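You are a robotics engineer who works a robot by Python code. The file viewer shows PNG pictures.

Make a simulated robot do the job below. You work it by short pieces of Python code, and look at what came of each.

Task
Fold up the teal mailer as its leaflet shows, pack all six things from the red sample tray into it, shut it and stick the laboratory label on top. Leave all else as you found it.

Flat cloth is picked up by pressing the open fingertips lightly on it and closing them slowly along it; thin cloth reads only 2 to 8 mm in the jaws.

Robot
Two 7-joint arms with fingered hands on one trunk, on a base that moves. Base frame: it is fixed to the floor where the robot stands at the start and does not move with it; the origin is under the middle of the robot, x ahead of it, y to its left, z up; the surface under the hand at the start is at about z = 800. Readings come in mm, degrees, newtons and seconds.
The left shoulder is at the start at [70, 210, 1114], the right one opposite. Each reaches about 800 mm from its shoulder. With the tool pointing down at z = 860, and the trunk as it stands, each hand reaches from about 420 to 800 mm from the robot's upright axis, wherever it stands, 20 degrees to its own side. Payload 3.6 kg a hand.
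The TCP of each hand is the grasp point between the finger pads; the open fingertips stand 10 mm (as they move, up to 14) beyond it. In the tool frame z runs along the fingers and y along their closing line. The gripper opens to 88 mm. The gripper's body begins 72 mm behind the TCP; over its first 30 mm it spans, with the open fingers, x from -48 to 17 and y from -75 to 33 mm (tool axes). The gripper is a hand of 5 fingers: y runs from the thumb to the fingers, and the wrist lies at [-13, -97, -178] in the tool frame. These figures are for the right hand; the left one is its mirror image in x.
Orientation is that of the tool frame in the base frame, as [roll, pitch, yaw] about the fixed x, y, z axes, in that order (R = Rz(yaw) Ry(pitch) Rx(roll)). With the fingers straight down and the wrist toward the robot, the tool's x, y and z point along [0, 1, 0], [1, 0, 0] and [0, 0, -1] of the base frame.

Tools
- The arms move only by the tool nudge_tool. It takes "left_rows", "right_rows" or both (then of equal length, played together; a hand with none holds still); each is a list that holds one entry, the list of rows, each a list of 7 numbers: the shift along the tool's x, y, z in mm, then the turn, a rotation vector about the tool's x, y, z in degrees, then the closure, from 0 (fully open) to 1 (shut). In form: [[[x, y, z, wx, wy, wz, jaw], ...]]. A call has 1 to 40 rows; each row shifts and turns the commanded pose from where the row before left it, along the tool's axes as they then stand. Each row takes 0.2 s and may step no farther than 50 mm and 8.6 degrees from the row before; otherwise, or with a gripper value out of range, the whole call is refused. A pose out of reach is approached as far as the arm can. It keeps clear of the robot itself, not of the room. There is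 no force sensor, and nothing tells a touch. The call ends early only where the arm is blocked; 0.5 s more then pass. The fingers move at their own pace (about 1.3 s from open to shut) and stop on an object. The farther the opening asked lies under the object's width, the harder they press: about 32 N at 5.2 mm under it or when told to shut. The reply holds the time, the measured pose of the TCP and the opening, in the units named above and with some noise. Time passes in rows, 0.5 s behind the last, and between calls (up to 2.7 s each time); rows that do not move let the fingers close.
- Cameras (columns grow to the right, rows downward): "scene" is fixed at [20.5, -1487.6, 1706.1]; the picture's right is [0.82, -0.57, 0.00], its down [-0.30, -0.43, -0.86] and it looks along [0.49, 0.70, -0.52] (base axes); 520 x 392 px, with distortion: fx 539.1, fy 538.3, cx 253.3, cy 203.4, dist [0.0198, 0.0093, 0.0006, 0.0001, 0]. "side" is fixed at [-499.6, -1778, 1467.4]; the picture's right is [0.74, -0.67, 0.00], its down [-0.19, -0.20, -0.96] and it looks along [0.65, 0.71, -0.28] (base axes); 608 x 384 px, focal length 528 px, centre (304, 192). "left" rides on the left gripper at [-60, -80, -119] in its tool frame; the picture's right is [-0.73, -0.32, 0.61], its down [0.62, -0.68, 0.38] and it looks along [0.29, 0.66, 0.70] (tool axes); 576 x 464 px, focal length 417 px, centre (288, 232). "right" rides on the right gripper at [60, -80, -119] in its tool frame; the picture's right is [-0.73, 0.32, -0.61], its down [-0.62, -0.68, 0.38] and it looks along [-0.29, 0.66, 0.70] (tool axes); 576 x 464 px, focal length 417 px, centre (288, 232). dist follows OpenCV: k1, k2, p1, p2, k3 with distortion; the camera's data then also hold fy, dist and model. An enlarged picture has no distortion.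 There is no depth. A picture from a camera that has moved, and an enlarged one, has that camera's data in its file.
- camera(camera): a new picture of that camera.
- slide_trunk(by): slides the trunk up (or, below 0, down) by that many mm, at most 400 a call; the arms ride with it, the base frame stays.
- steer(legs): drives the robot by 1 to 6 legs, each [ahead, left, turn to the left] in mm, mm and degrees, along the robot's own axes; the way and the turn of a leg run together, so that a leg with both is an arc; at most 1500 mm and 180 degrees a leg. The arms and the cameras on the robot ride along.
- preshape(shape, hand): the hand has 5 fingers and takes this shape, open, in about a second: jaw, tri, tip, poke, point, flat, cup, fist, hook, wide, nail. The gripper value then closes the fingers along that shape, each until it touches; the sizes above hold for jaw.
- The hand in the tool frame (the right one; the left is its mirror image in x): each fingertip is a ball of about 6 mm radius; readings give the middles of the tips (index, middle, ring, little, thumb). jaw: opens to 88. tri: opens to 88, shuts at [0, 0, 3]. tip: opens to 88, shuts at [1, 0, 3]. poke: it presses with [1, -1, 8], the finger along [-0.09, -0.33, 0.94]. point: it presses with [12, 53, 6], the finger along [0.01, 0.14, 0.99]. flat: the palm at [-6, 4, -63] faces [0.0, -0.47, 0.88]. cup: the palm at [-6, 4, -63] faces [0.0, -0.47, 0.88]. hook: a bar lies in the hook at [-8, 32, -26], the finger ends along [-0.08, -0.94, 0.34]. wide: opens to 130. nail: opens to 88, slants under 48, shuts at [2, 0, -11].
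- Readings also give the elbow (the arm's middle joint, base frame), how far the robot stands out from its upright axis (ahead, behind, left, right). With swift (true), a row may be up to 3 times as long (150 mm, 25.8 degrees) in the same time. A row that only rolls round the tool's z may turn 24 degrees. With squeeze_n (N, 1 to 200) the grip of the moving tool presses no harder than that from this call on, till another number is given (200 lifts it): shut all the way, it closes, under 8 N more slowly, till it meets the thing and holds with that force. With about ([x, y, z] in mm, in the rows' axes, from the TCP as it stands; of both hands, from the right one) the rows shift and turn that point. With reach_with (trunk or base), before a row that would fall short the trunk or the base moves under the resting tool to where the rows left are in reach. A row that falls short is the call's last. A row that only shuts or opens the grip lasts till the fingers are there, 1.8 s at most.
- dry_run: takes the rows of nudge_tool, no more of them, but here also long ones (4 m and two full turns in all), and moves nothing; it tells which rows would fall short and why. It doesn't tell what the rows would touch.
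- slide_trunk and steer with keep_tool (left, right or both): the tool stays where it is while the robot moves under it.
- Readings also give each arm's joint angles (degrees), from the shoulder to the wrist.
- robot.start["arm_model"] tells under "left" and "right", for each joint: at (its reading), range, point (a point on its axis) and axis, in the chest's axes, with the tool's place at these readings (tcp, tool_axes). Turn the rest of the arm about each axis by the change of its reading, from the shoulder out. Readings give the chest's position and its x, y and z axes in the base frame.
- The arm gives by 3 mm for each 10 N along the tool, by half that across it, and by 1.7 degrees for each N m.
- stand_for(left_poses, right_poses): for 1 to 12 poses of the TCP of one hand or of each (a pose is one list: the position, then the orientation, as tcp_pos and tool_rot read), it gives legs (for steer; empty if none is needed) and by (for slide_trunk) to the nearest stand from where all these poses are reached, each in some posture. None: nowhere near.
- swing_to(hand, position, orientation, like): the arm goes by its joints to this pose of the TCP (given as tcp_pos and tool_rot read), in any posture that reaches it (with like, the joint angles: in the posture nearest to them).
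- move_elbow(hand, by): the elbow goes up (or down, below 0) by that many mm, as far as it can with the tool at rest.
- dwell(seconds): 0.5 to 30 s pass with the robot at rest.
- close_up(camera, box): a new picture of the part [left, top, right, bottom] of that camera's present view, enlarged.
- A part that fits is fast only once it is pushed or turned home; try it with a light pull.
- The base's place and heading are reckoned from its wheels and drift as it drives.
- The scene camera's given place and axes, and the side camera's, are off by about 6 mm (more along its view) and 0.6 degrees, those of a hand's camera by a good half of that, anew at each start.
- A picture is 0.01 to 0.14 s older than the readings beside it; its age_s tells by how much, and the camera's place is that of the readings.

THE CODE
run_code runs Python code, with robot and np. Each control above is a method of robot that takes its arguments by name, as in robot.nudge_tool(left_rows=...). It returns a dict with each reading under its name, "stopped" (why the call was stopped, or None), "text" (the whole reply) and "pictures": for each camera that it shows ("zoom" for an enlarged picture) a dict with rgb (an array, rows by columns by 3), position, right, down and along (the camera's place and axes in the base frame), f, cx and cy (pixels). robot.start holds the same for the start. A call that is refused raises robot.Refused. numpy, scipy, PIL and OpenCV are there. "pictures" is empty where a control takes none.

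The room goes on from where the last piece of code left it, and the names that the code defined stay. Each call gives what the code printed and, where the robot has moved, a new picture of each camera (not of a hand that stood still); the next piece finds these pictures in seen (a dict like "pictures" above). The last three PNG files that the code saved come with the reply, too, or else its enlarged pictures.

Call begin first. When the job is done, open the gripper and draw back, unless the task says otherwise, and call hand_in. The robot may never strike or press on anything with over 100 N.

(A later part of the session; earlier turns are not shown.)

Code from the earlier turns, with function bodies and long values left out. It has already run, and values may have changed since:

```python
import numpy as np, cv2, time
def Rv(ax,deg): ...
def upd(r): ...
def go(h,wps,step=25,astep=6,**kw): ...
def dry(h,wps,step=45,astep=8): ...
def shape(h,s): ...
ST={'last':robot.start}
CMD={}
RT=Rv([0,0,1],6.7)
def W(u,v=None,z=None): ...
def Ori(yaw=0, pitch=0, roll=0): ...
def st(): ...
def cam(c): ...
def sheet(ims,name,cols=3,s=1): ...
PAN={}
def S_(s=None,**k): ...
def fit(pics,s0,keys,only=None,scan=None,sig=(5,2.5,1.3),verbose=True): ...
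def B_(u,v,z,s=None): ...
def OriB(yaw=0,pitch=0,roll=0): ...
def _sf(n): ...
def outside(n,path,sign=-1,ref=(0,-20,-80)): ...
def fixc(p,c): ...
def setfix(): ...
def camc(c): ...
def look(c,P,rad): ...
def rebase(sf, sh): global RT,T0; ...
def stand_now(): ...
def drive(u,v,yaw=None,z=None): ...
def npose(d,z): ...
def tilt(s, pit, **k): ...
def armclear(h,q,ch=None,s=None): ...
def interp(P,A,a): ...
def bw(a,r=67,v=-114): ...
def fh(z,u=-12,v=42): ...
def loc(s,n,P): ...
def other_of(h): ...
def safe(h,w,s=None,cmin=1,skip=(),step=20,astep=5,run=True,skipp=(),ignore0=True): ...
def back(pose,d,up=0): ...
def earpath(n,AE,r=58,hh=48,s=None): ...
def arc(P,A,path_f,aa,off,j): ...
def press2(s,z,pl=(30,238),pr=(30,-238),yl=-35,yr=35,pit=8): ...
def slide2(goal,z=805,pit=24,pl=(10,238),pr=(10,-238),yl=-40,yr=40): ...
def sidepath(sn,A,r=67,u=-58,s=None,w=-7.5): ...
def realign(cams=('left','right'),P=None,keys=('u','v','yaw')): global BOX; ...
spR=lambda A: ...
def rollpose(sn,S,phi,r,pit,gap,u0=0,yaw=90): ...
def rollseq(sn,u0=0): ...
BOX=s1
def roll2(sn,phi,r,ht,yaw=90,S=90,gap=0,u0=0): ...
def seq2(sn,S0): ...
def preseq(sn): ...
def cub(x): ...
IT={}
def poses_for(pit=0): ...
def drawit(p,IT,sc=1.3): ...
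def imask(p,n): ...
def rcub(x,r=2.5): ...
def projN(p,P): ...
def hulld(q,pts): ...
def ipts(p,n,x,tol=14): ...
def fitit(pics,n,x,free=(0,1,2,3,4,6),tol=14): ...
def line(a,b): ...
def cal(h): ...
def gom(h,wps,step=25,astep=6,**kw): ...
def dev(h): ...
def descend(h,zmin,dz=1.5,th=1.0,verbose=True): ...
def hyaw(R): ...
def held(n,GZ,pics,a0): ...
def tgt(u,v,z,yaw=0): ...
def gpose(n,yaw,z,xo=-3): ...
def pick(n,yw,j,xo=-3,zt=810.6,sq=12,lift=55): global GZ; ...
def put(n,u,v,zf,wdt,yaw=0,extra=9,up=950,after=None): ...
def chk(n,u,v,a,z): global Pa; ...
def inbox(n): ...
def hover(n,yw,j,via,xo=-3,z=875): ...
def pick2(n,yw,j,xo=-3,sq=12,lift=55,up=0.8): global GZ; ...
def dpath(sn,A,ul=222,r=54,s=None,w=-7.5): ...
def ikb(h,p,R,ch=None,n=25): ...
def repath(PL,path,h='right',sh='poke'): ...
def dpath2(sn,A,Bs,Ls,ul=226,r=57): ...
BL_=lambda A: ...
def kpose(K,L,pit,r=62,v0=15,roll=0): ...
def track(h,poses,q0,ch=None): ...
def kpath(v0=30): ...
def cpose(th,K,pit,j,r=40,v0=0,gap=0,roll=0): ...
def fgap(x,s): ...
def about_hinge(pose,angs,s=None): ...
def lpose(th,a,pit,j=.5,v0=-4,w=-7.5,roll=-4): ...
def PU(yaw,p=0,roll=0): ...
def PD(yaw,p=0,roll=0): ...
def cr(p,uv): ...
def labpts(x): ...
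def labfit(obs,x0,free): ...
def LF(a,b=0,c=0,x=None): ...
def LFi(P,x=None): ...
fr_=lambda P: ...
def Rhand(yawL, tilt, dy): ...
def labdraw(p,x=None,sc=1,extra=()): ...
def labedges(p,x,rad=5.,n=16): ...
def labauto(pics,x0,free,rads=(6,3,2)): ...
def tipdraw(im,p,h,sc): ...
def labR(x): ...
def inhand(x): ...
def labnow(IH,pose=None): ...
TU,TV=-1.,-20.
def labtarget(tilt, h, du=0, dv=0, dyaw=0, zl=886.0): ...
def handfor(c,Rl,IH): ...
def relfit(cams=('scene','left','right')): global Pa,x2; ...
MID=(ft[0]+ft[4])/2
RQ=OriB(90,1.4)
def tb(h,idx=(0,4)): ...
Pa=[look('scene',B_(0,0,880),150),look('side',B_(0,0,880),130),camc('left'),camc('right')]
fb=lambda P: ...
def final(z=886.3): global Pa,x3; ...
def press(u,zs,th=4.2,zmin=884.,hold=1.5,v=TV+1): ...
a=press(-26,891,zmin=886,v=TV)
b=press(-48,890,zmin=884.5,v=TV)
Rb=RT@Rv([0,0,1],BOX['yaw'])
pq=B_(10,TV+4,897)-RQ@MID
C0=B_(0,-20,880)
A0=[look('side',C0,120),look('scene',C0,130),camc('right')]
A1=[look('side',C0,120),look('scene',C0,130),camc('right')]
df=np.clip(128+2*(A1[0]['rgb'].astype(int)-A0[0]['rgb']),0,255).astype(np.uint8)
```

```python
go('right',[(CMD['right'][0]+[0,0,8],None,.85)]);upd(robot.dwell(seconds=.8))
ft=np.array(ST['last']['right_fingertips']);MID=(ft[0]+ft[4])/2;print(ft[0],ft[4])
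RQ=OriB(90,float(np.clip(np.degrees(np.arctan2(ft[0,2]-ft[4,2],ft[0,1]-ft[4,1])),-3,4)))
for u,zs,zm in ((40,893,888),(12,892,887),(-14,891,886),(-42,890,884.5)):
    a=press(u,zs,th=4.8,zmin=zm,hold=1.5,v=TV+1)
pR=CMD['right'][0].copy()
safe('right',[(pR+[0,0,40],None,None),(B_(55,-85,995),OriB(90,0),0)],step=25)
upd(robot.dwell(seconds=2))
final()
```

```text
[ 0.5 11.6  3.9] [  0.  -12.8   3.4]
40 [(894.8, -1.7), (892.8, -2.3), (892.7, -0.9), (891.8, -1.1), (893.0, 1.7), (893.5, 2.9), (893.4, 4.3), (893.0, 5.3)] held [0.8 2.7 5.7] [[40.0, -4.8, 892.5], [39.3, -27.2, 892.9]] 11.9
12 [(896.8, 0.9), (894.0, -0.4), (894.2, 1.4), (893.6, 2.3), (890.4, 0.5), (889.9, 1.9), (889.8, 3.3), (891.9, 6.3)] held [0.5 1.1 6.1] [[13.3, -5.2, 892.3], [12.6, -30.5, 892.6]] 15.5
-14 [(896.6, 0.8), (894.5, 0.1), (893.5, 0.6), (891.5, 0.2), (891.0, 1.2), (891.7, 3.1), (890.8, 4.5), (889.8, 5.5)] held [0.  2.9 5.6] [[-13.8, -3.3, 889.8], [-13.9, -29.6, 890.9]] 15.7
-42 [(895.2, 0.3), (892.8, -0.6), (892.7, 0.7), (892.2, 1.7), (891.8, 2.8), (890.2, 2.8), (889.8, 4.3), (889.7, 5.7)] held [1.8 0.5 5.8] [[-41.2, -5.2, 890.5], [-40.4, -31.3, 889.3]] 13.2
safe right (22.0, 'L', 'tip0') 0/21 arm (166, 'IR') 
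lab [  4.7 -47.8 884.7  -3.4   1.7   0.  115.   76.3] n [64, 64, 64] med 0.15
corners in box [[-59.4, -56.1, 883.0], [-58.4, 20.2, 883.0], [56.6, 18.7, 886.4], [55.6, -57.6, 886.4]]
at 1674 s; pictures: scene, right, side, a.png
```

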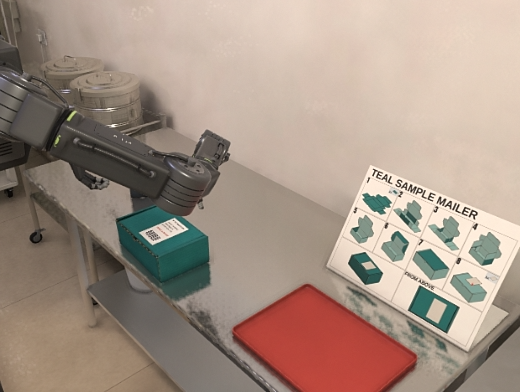

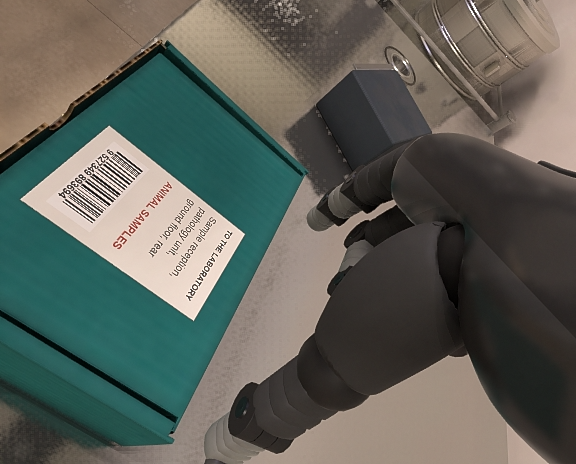

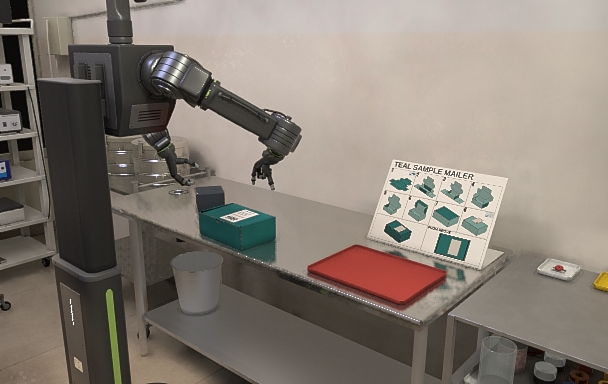

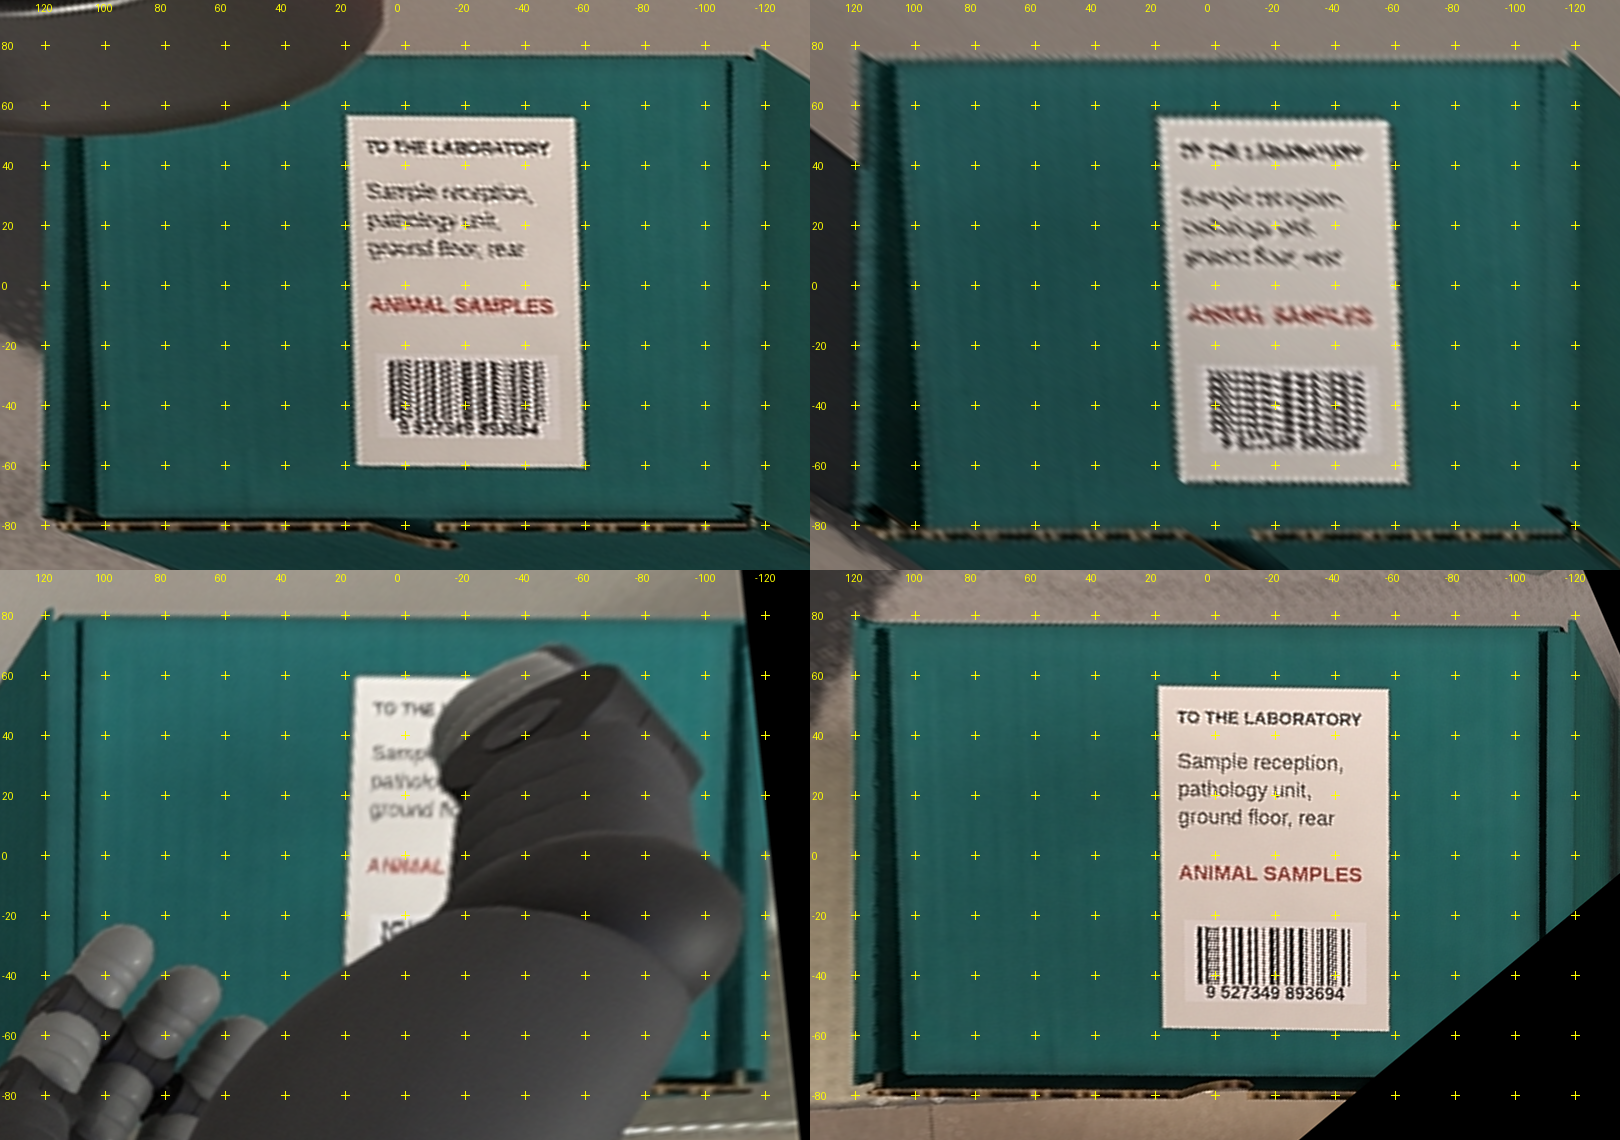

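```python
shape('right','jaw')
safe('right',[(W(40,-250,1100),Ori(60,20,0),0),(W(0,-380,1180),Ori(30,35,0),0)],step=35,astep=7)
safe('left',[(W(-30,300,1130),Rv([0,0,1],0)@CMD['left'][1],0)],step=35,astep=7)
upd(robot.dwell(seconds=10));st()
S0=robot.start['pictures'];ims=[]
for c in ('scene','side'):
    now=cam(c)['rgb'];old=S0[c]['rgb']
    ims+=[old,now,np.clip(3*np.abs(now.astype(int)-old).max(2),0,255).astype(np.uint8)[...,None].repeat(3,2)]
sheet(ims,'a.png',3,1.08)
Pf=[look('scene',B_(0,0,850),150),look('side',B_(0,0,850),125)]
sheet([p['rgb'] for p in Pf],'b.png',2,1.6)
print(fit(Pf,S_(L=91.6),['u','v','yaw','F','B','L','SR']))
```

```text
safe right (105.7, 'L', 'tip1') 0/42 arm (260, 'SR') 
safe left (104.3, 'SL', 'tip2') 0/26 arm (282, 'SL') 
left jaw T [ -31.3  299.5 1129.5] dev [-1.3 -0.5 -0.5] 0.3 gap 79.6 q [69, 99, -96, 132, 67, -37, -173]
right jaw T [  -2.9 -375.6 1181.2] dev [-2.9  4.4  1.2] 0.4 gap 86.8 q [-32, 51, 34, 122, 97, -39, -39]
{'u': 7.2, 'v': -28.8, 'yaw': -2.57, 'F': 86.67, 'B': 89.64, 'L': 91.46, 'SR': 89.59} 1111
{'u': 7.2, 'v': -28.8, 'z': 801.5, 'yaw': -2.57, 'F': 86.67, 'pit': 0, 'FL': 90, 'FR': 90, 'DR': 94.56, 'rol': 0, 'B': 89.64, 'L': 91.46, 'SR': 89.59, 'BR': 90, 'BL': 90, 'SL': 88.39, 'IL': 180, 'IR': 179.53, 'K': 109.66, 'DL': 92.04}
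at 1695 s; pictures: scene, right, left, side, a.png, b.png
```

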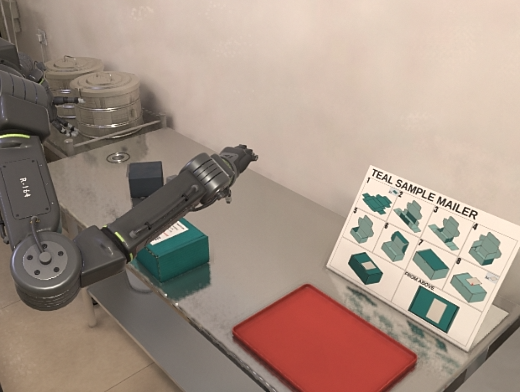

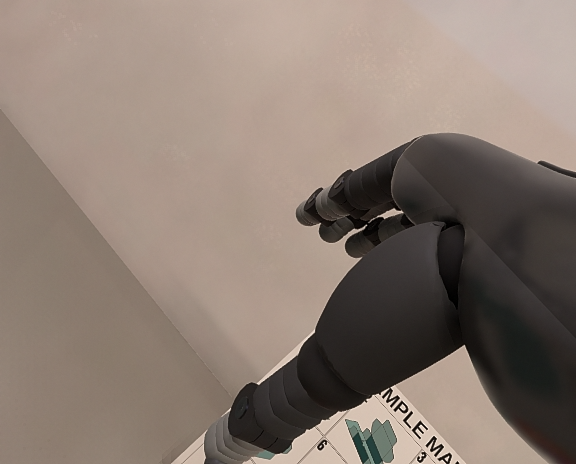

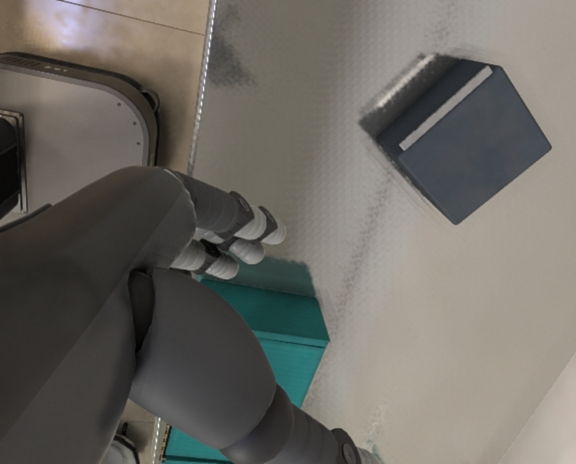

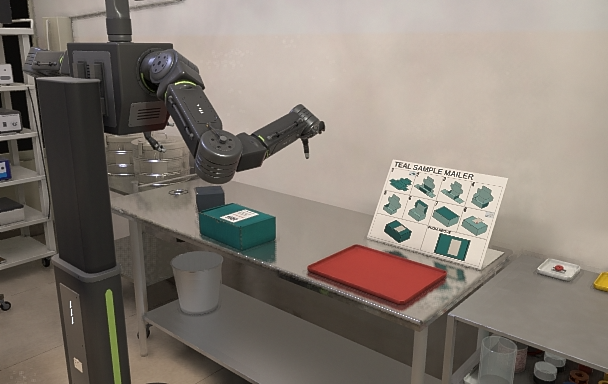

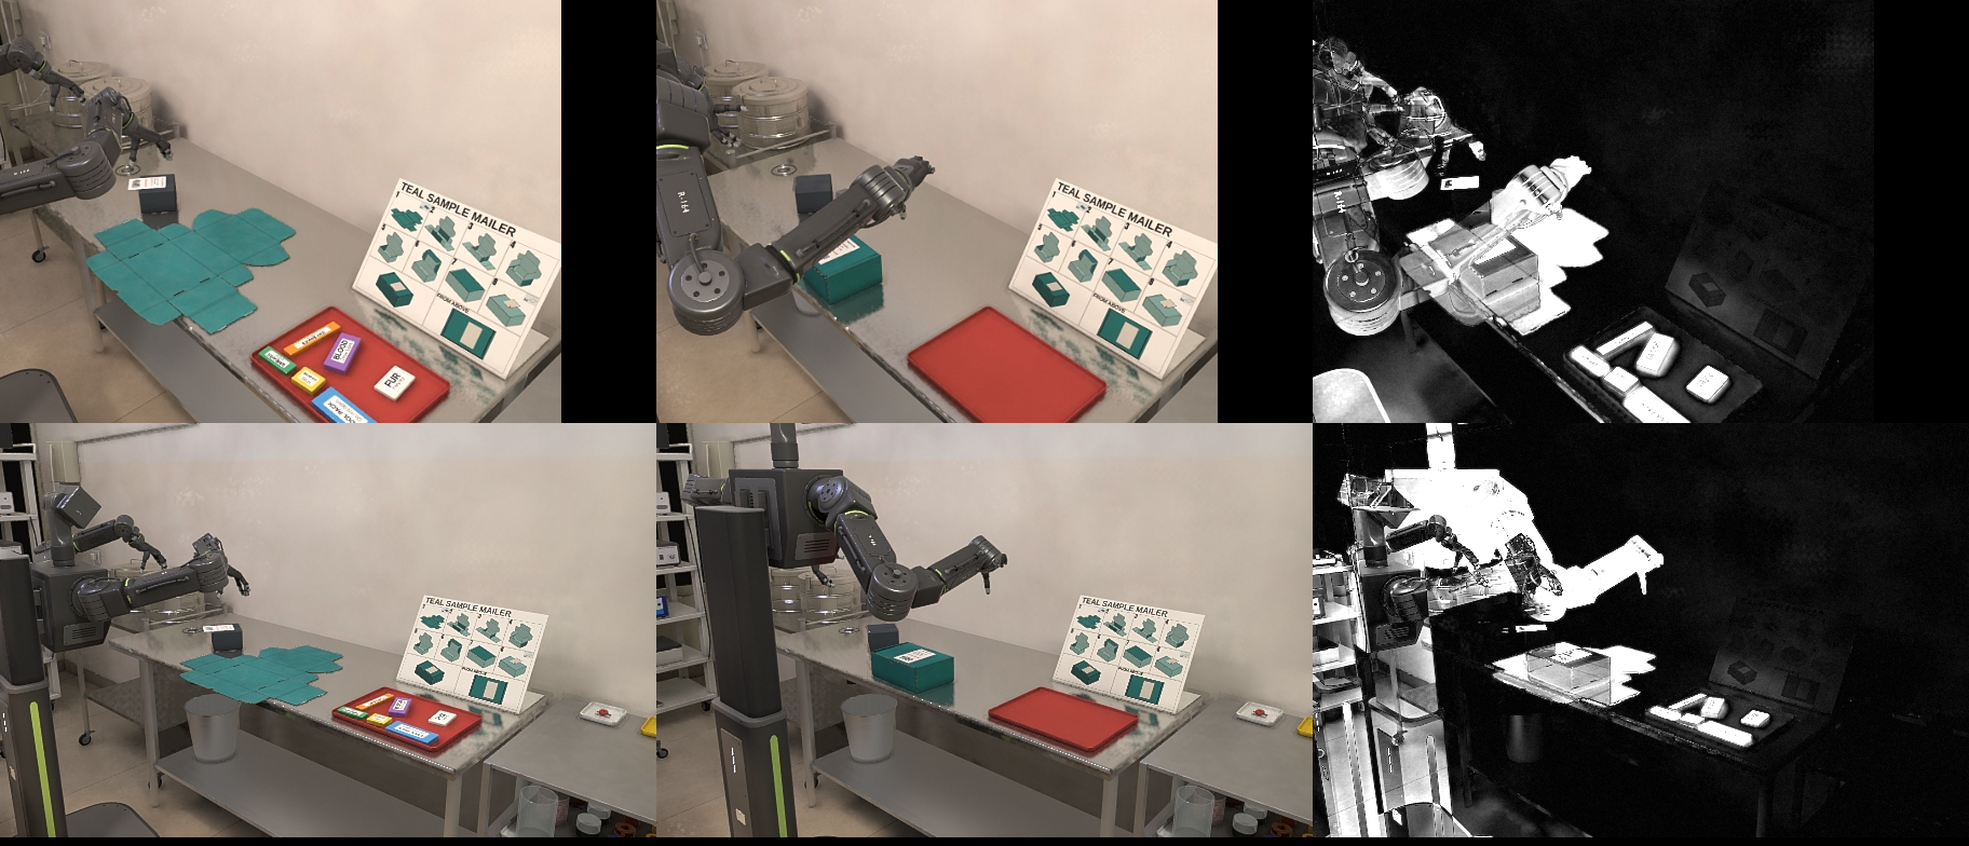

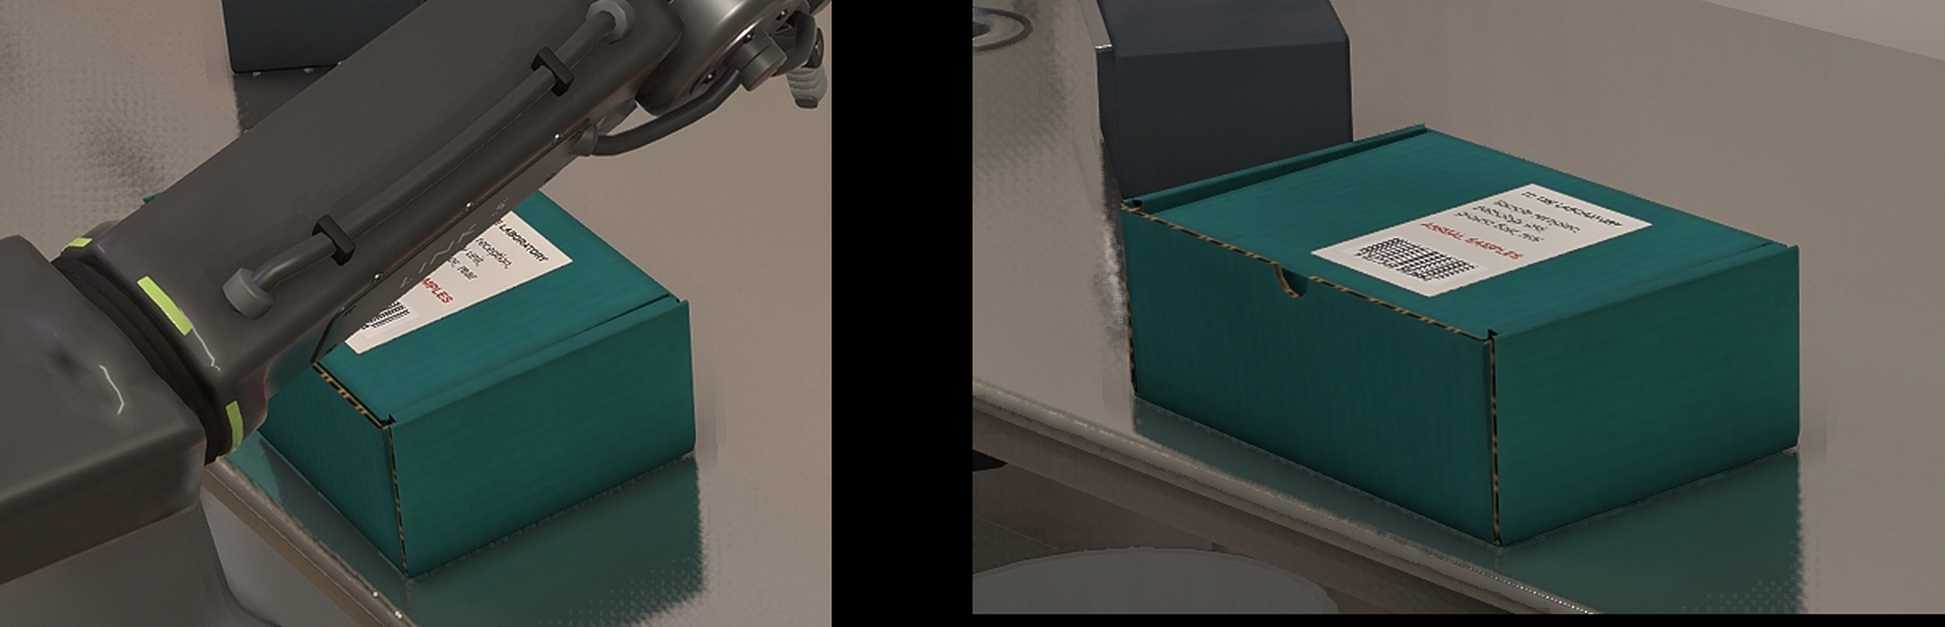

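```python
print(ST['last']['left_fingertips'])
shape('left','jaw');upd(robot.dwell(seconds=3));st();print(ST['last']['left_fingertips'])
Pf=[look('side',B_(0,0,850),125),camc('left')]
sheet([p['rgb'] for p in Pf],'b.png',2,1.4)
```

```text
[[-5.4, 50.0, 1.9], [8.7, 49.5, 3.2], [23.0, 50.7, 1.3], [36.2, 48.0, -15.5], [-0.3, -49.6, 1.0]]
left jaw T [ -31.3  299.5 1129.5] dev [-1.3 -0.5 -0.5] 0.3 gap 79.6 q [69, 99, -96, 132, 67, -37, -173]
right jaw T [  -2.9 -375.6 1181.2] dev [-2.9  4.4  1.2] 0.4 gap 86.8 q [-32, 51, 34, 122, 97, -39, -39]
[[-5.4, 50.0, 1.9], [8.7, 49.5, 3.2], [23.0, 50.7, 1.3], [36.2, 48.0, -15.5], [-0.3, -49.6, 1.0]]
at 1701 s; pictures: scene, side, b.png
```

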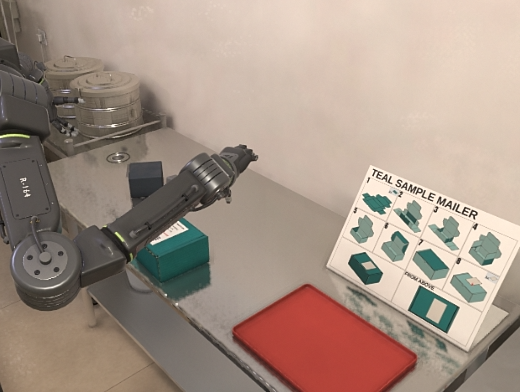

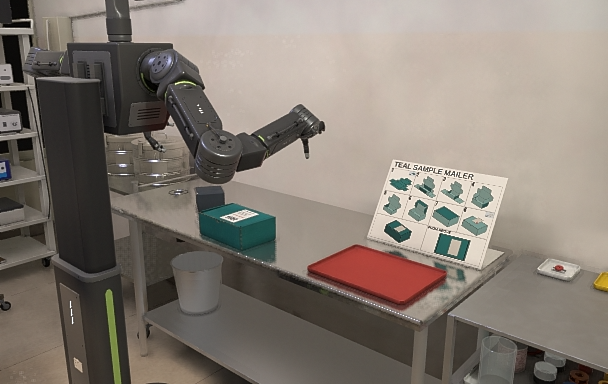

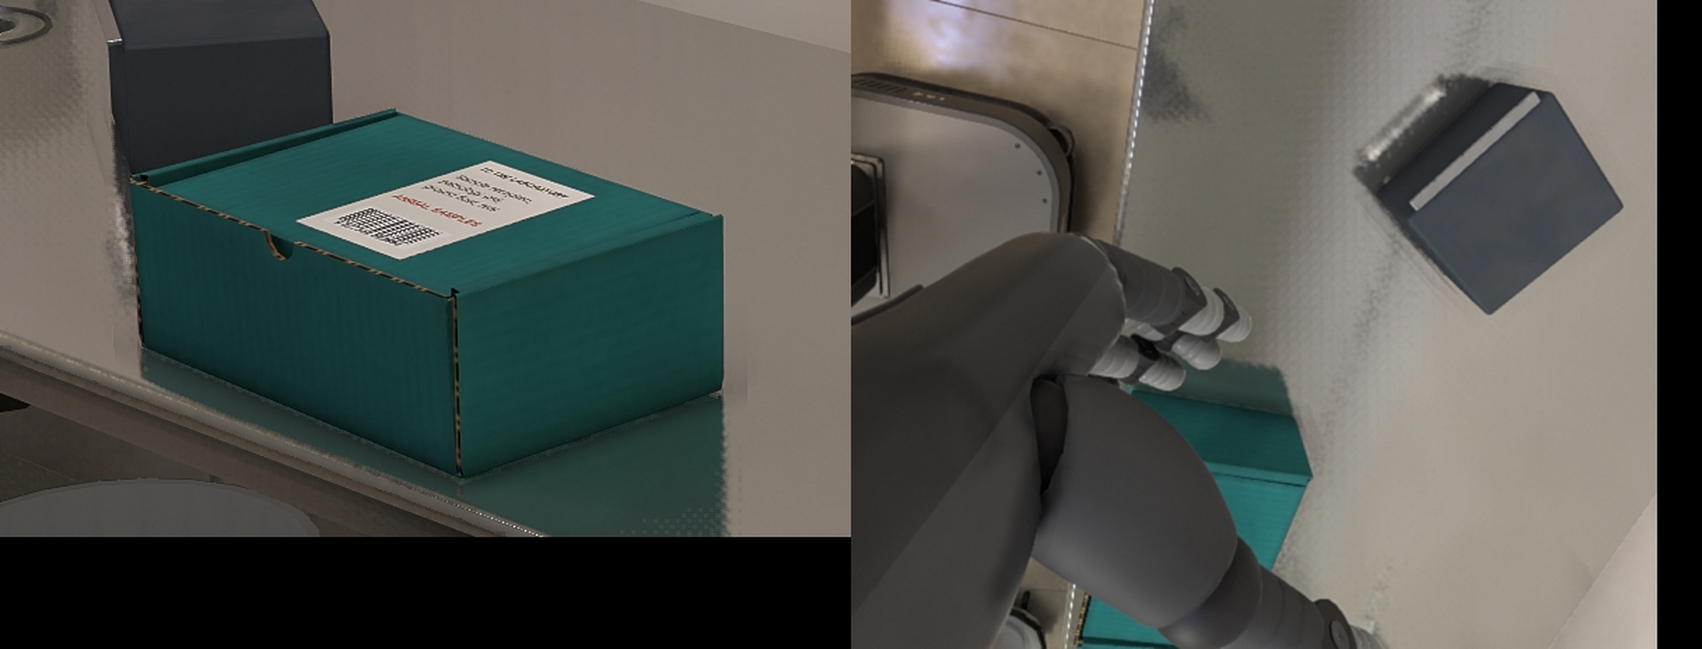

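Request:
hand_in()

```text
Handed in.
```

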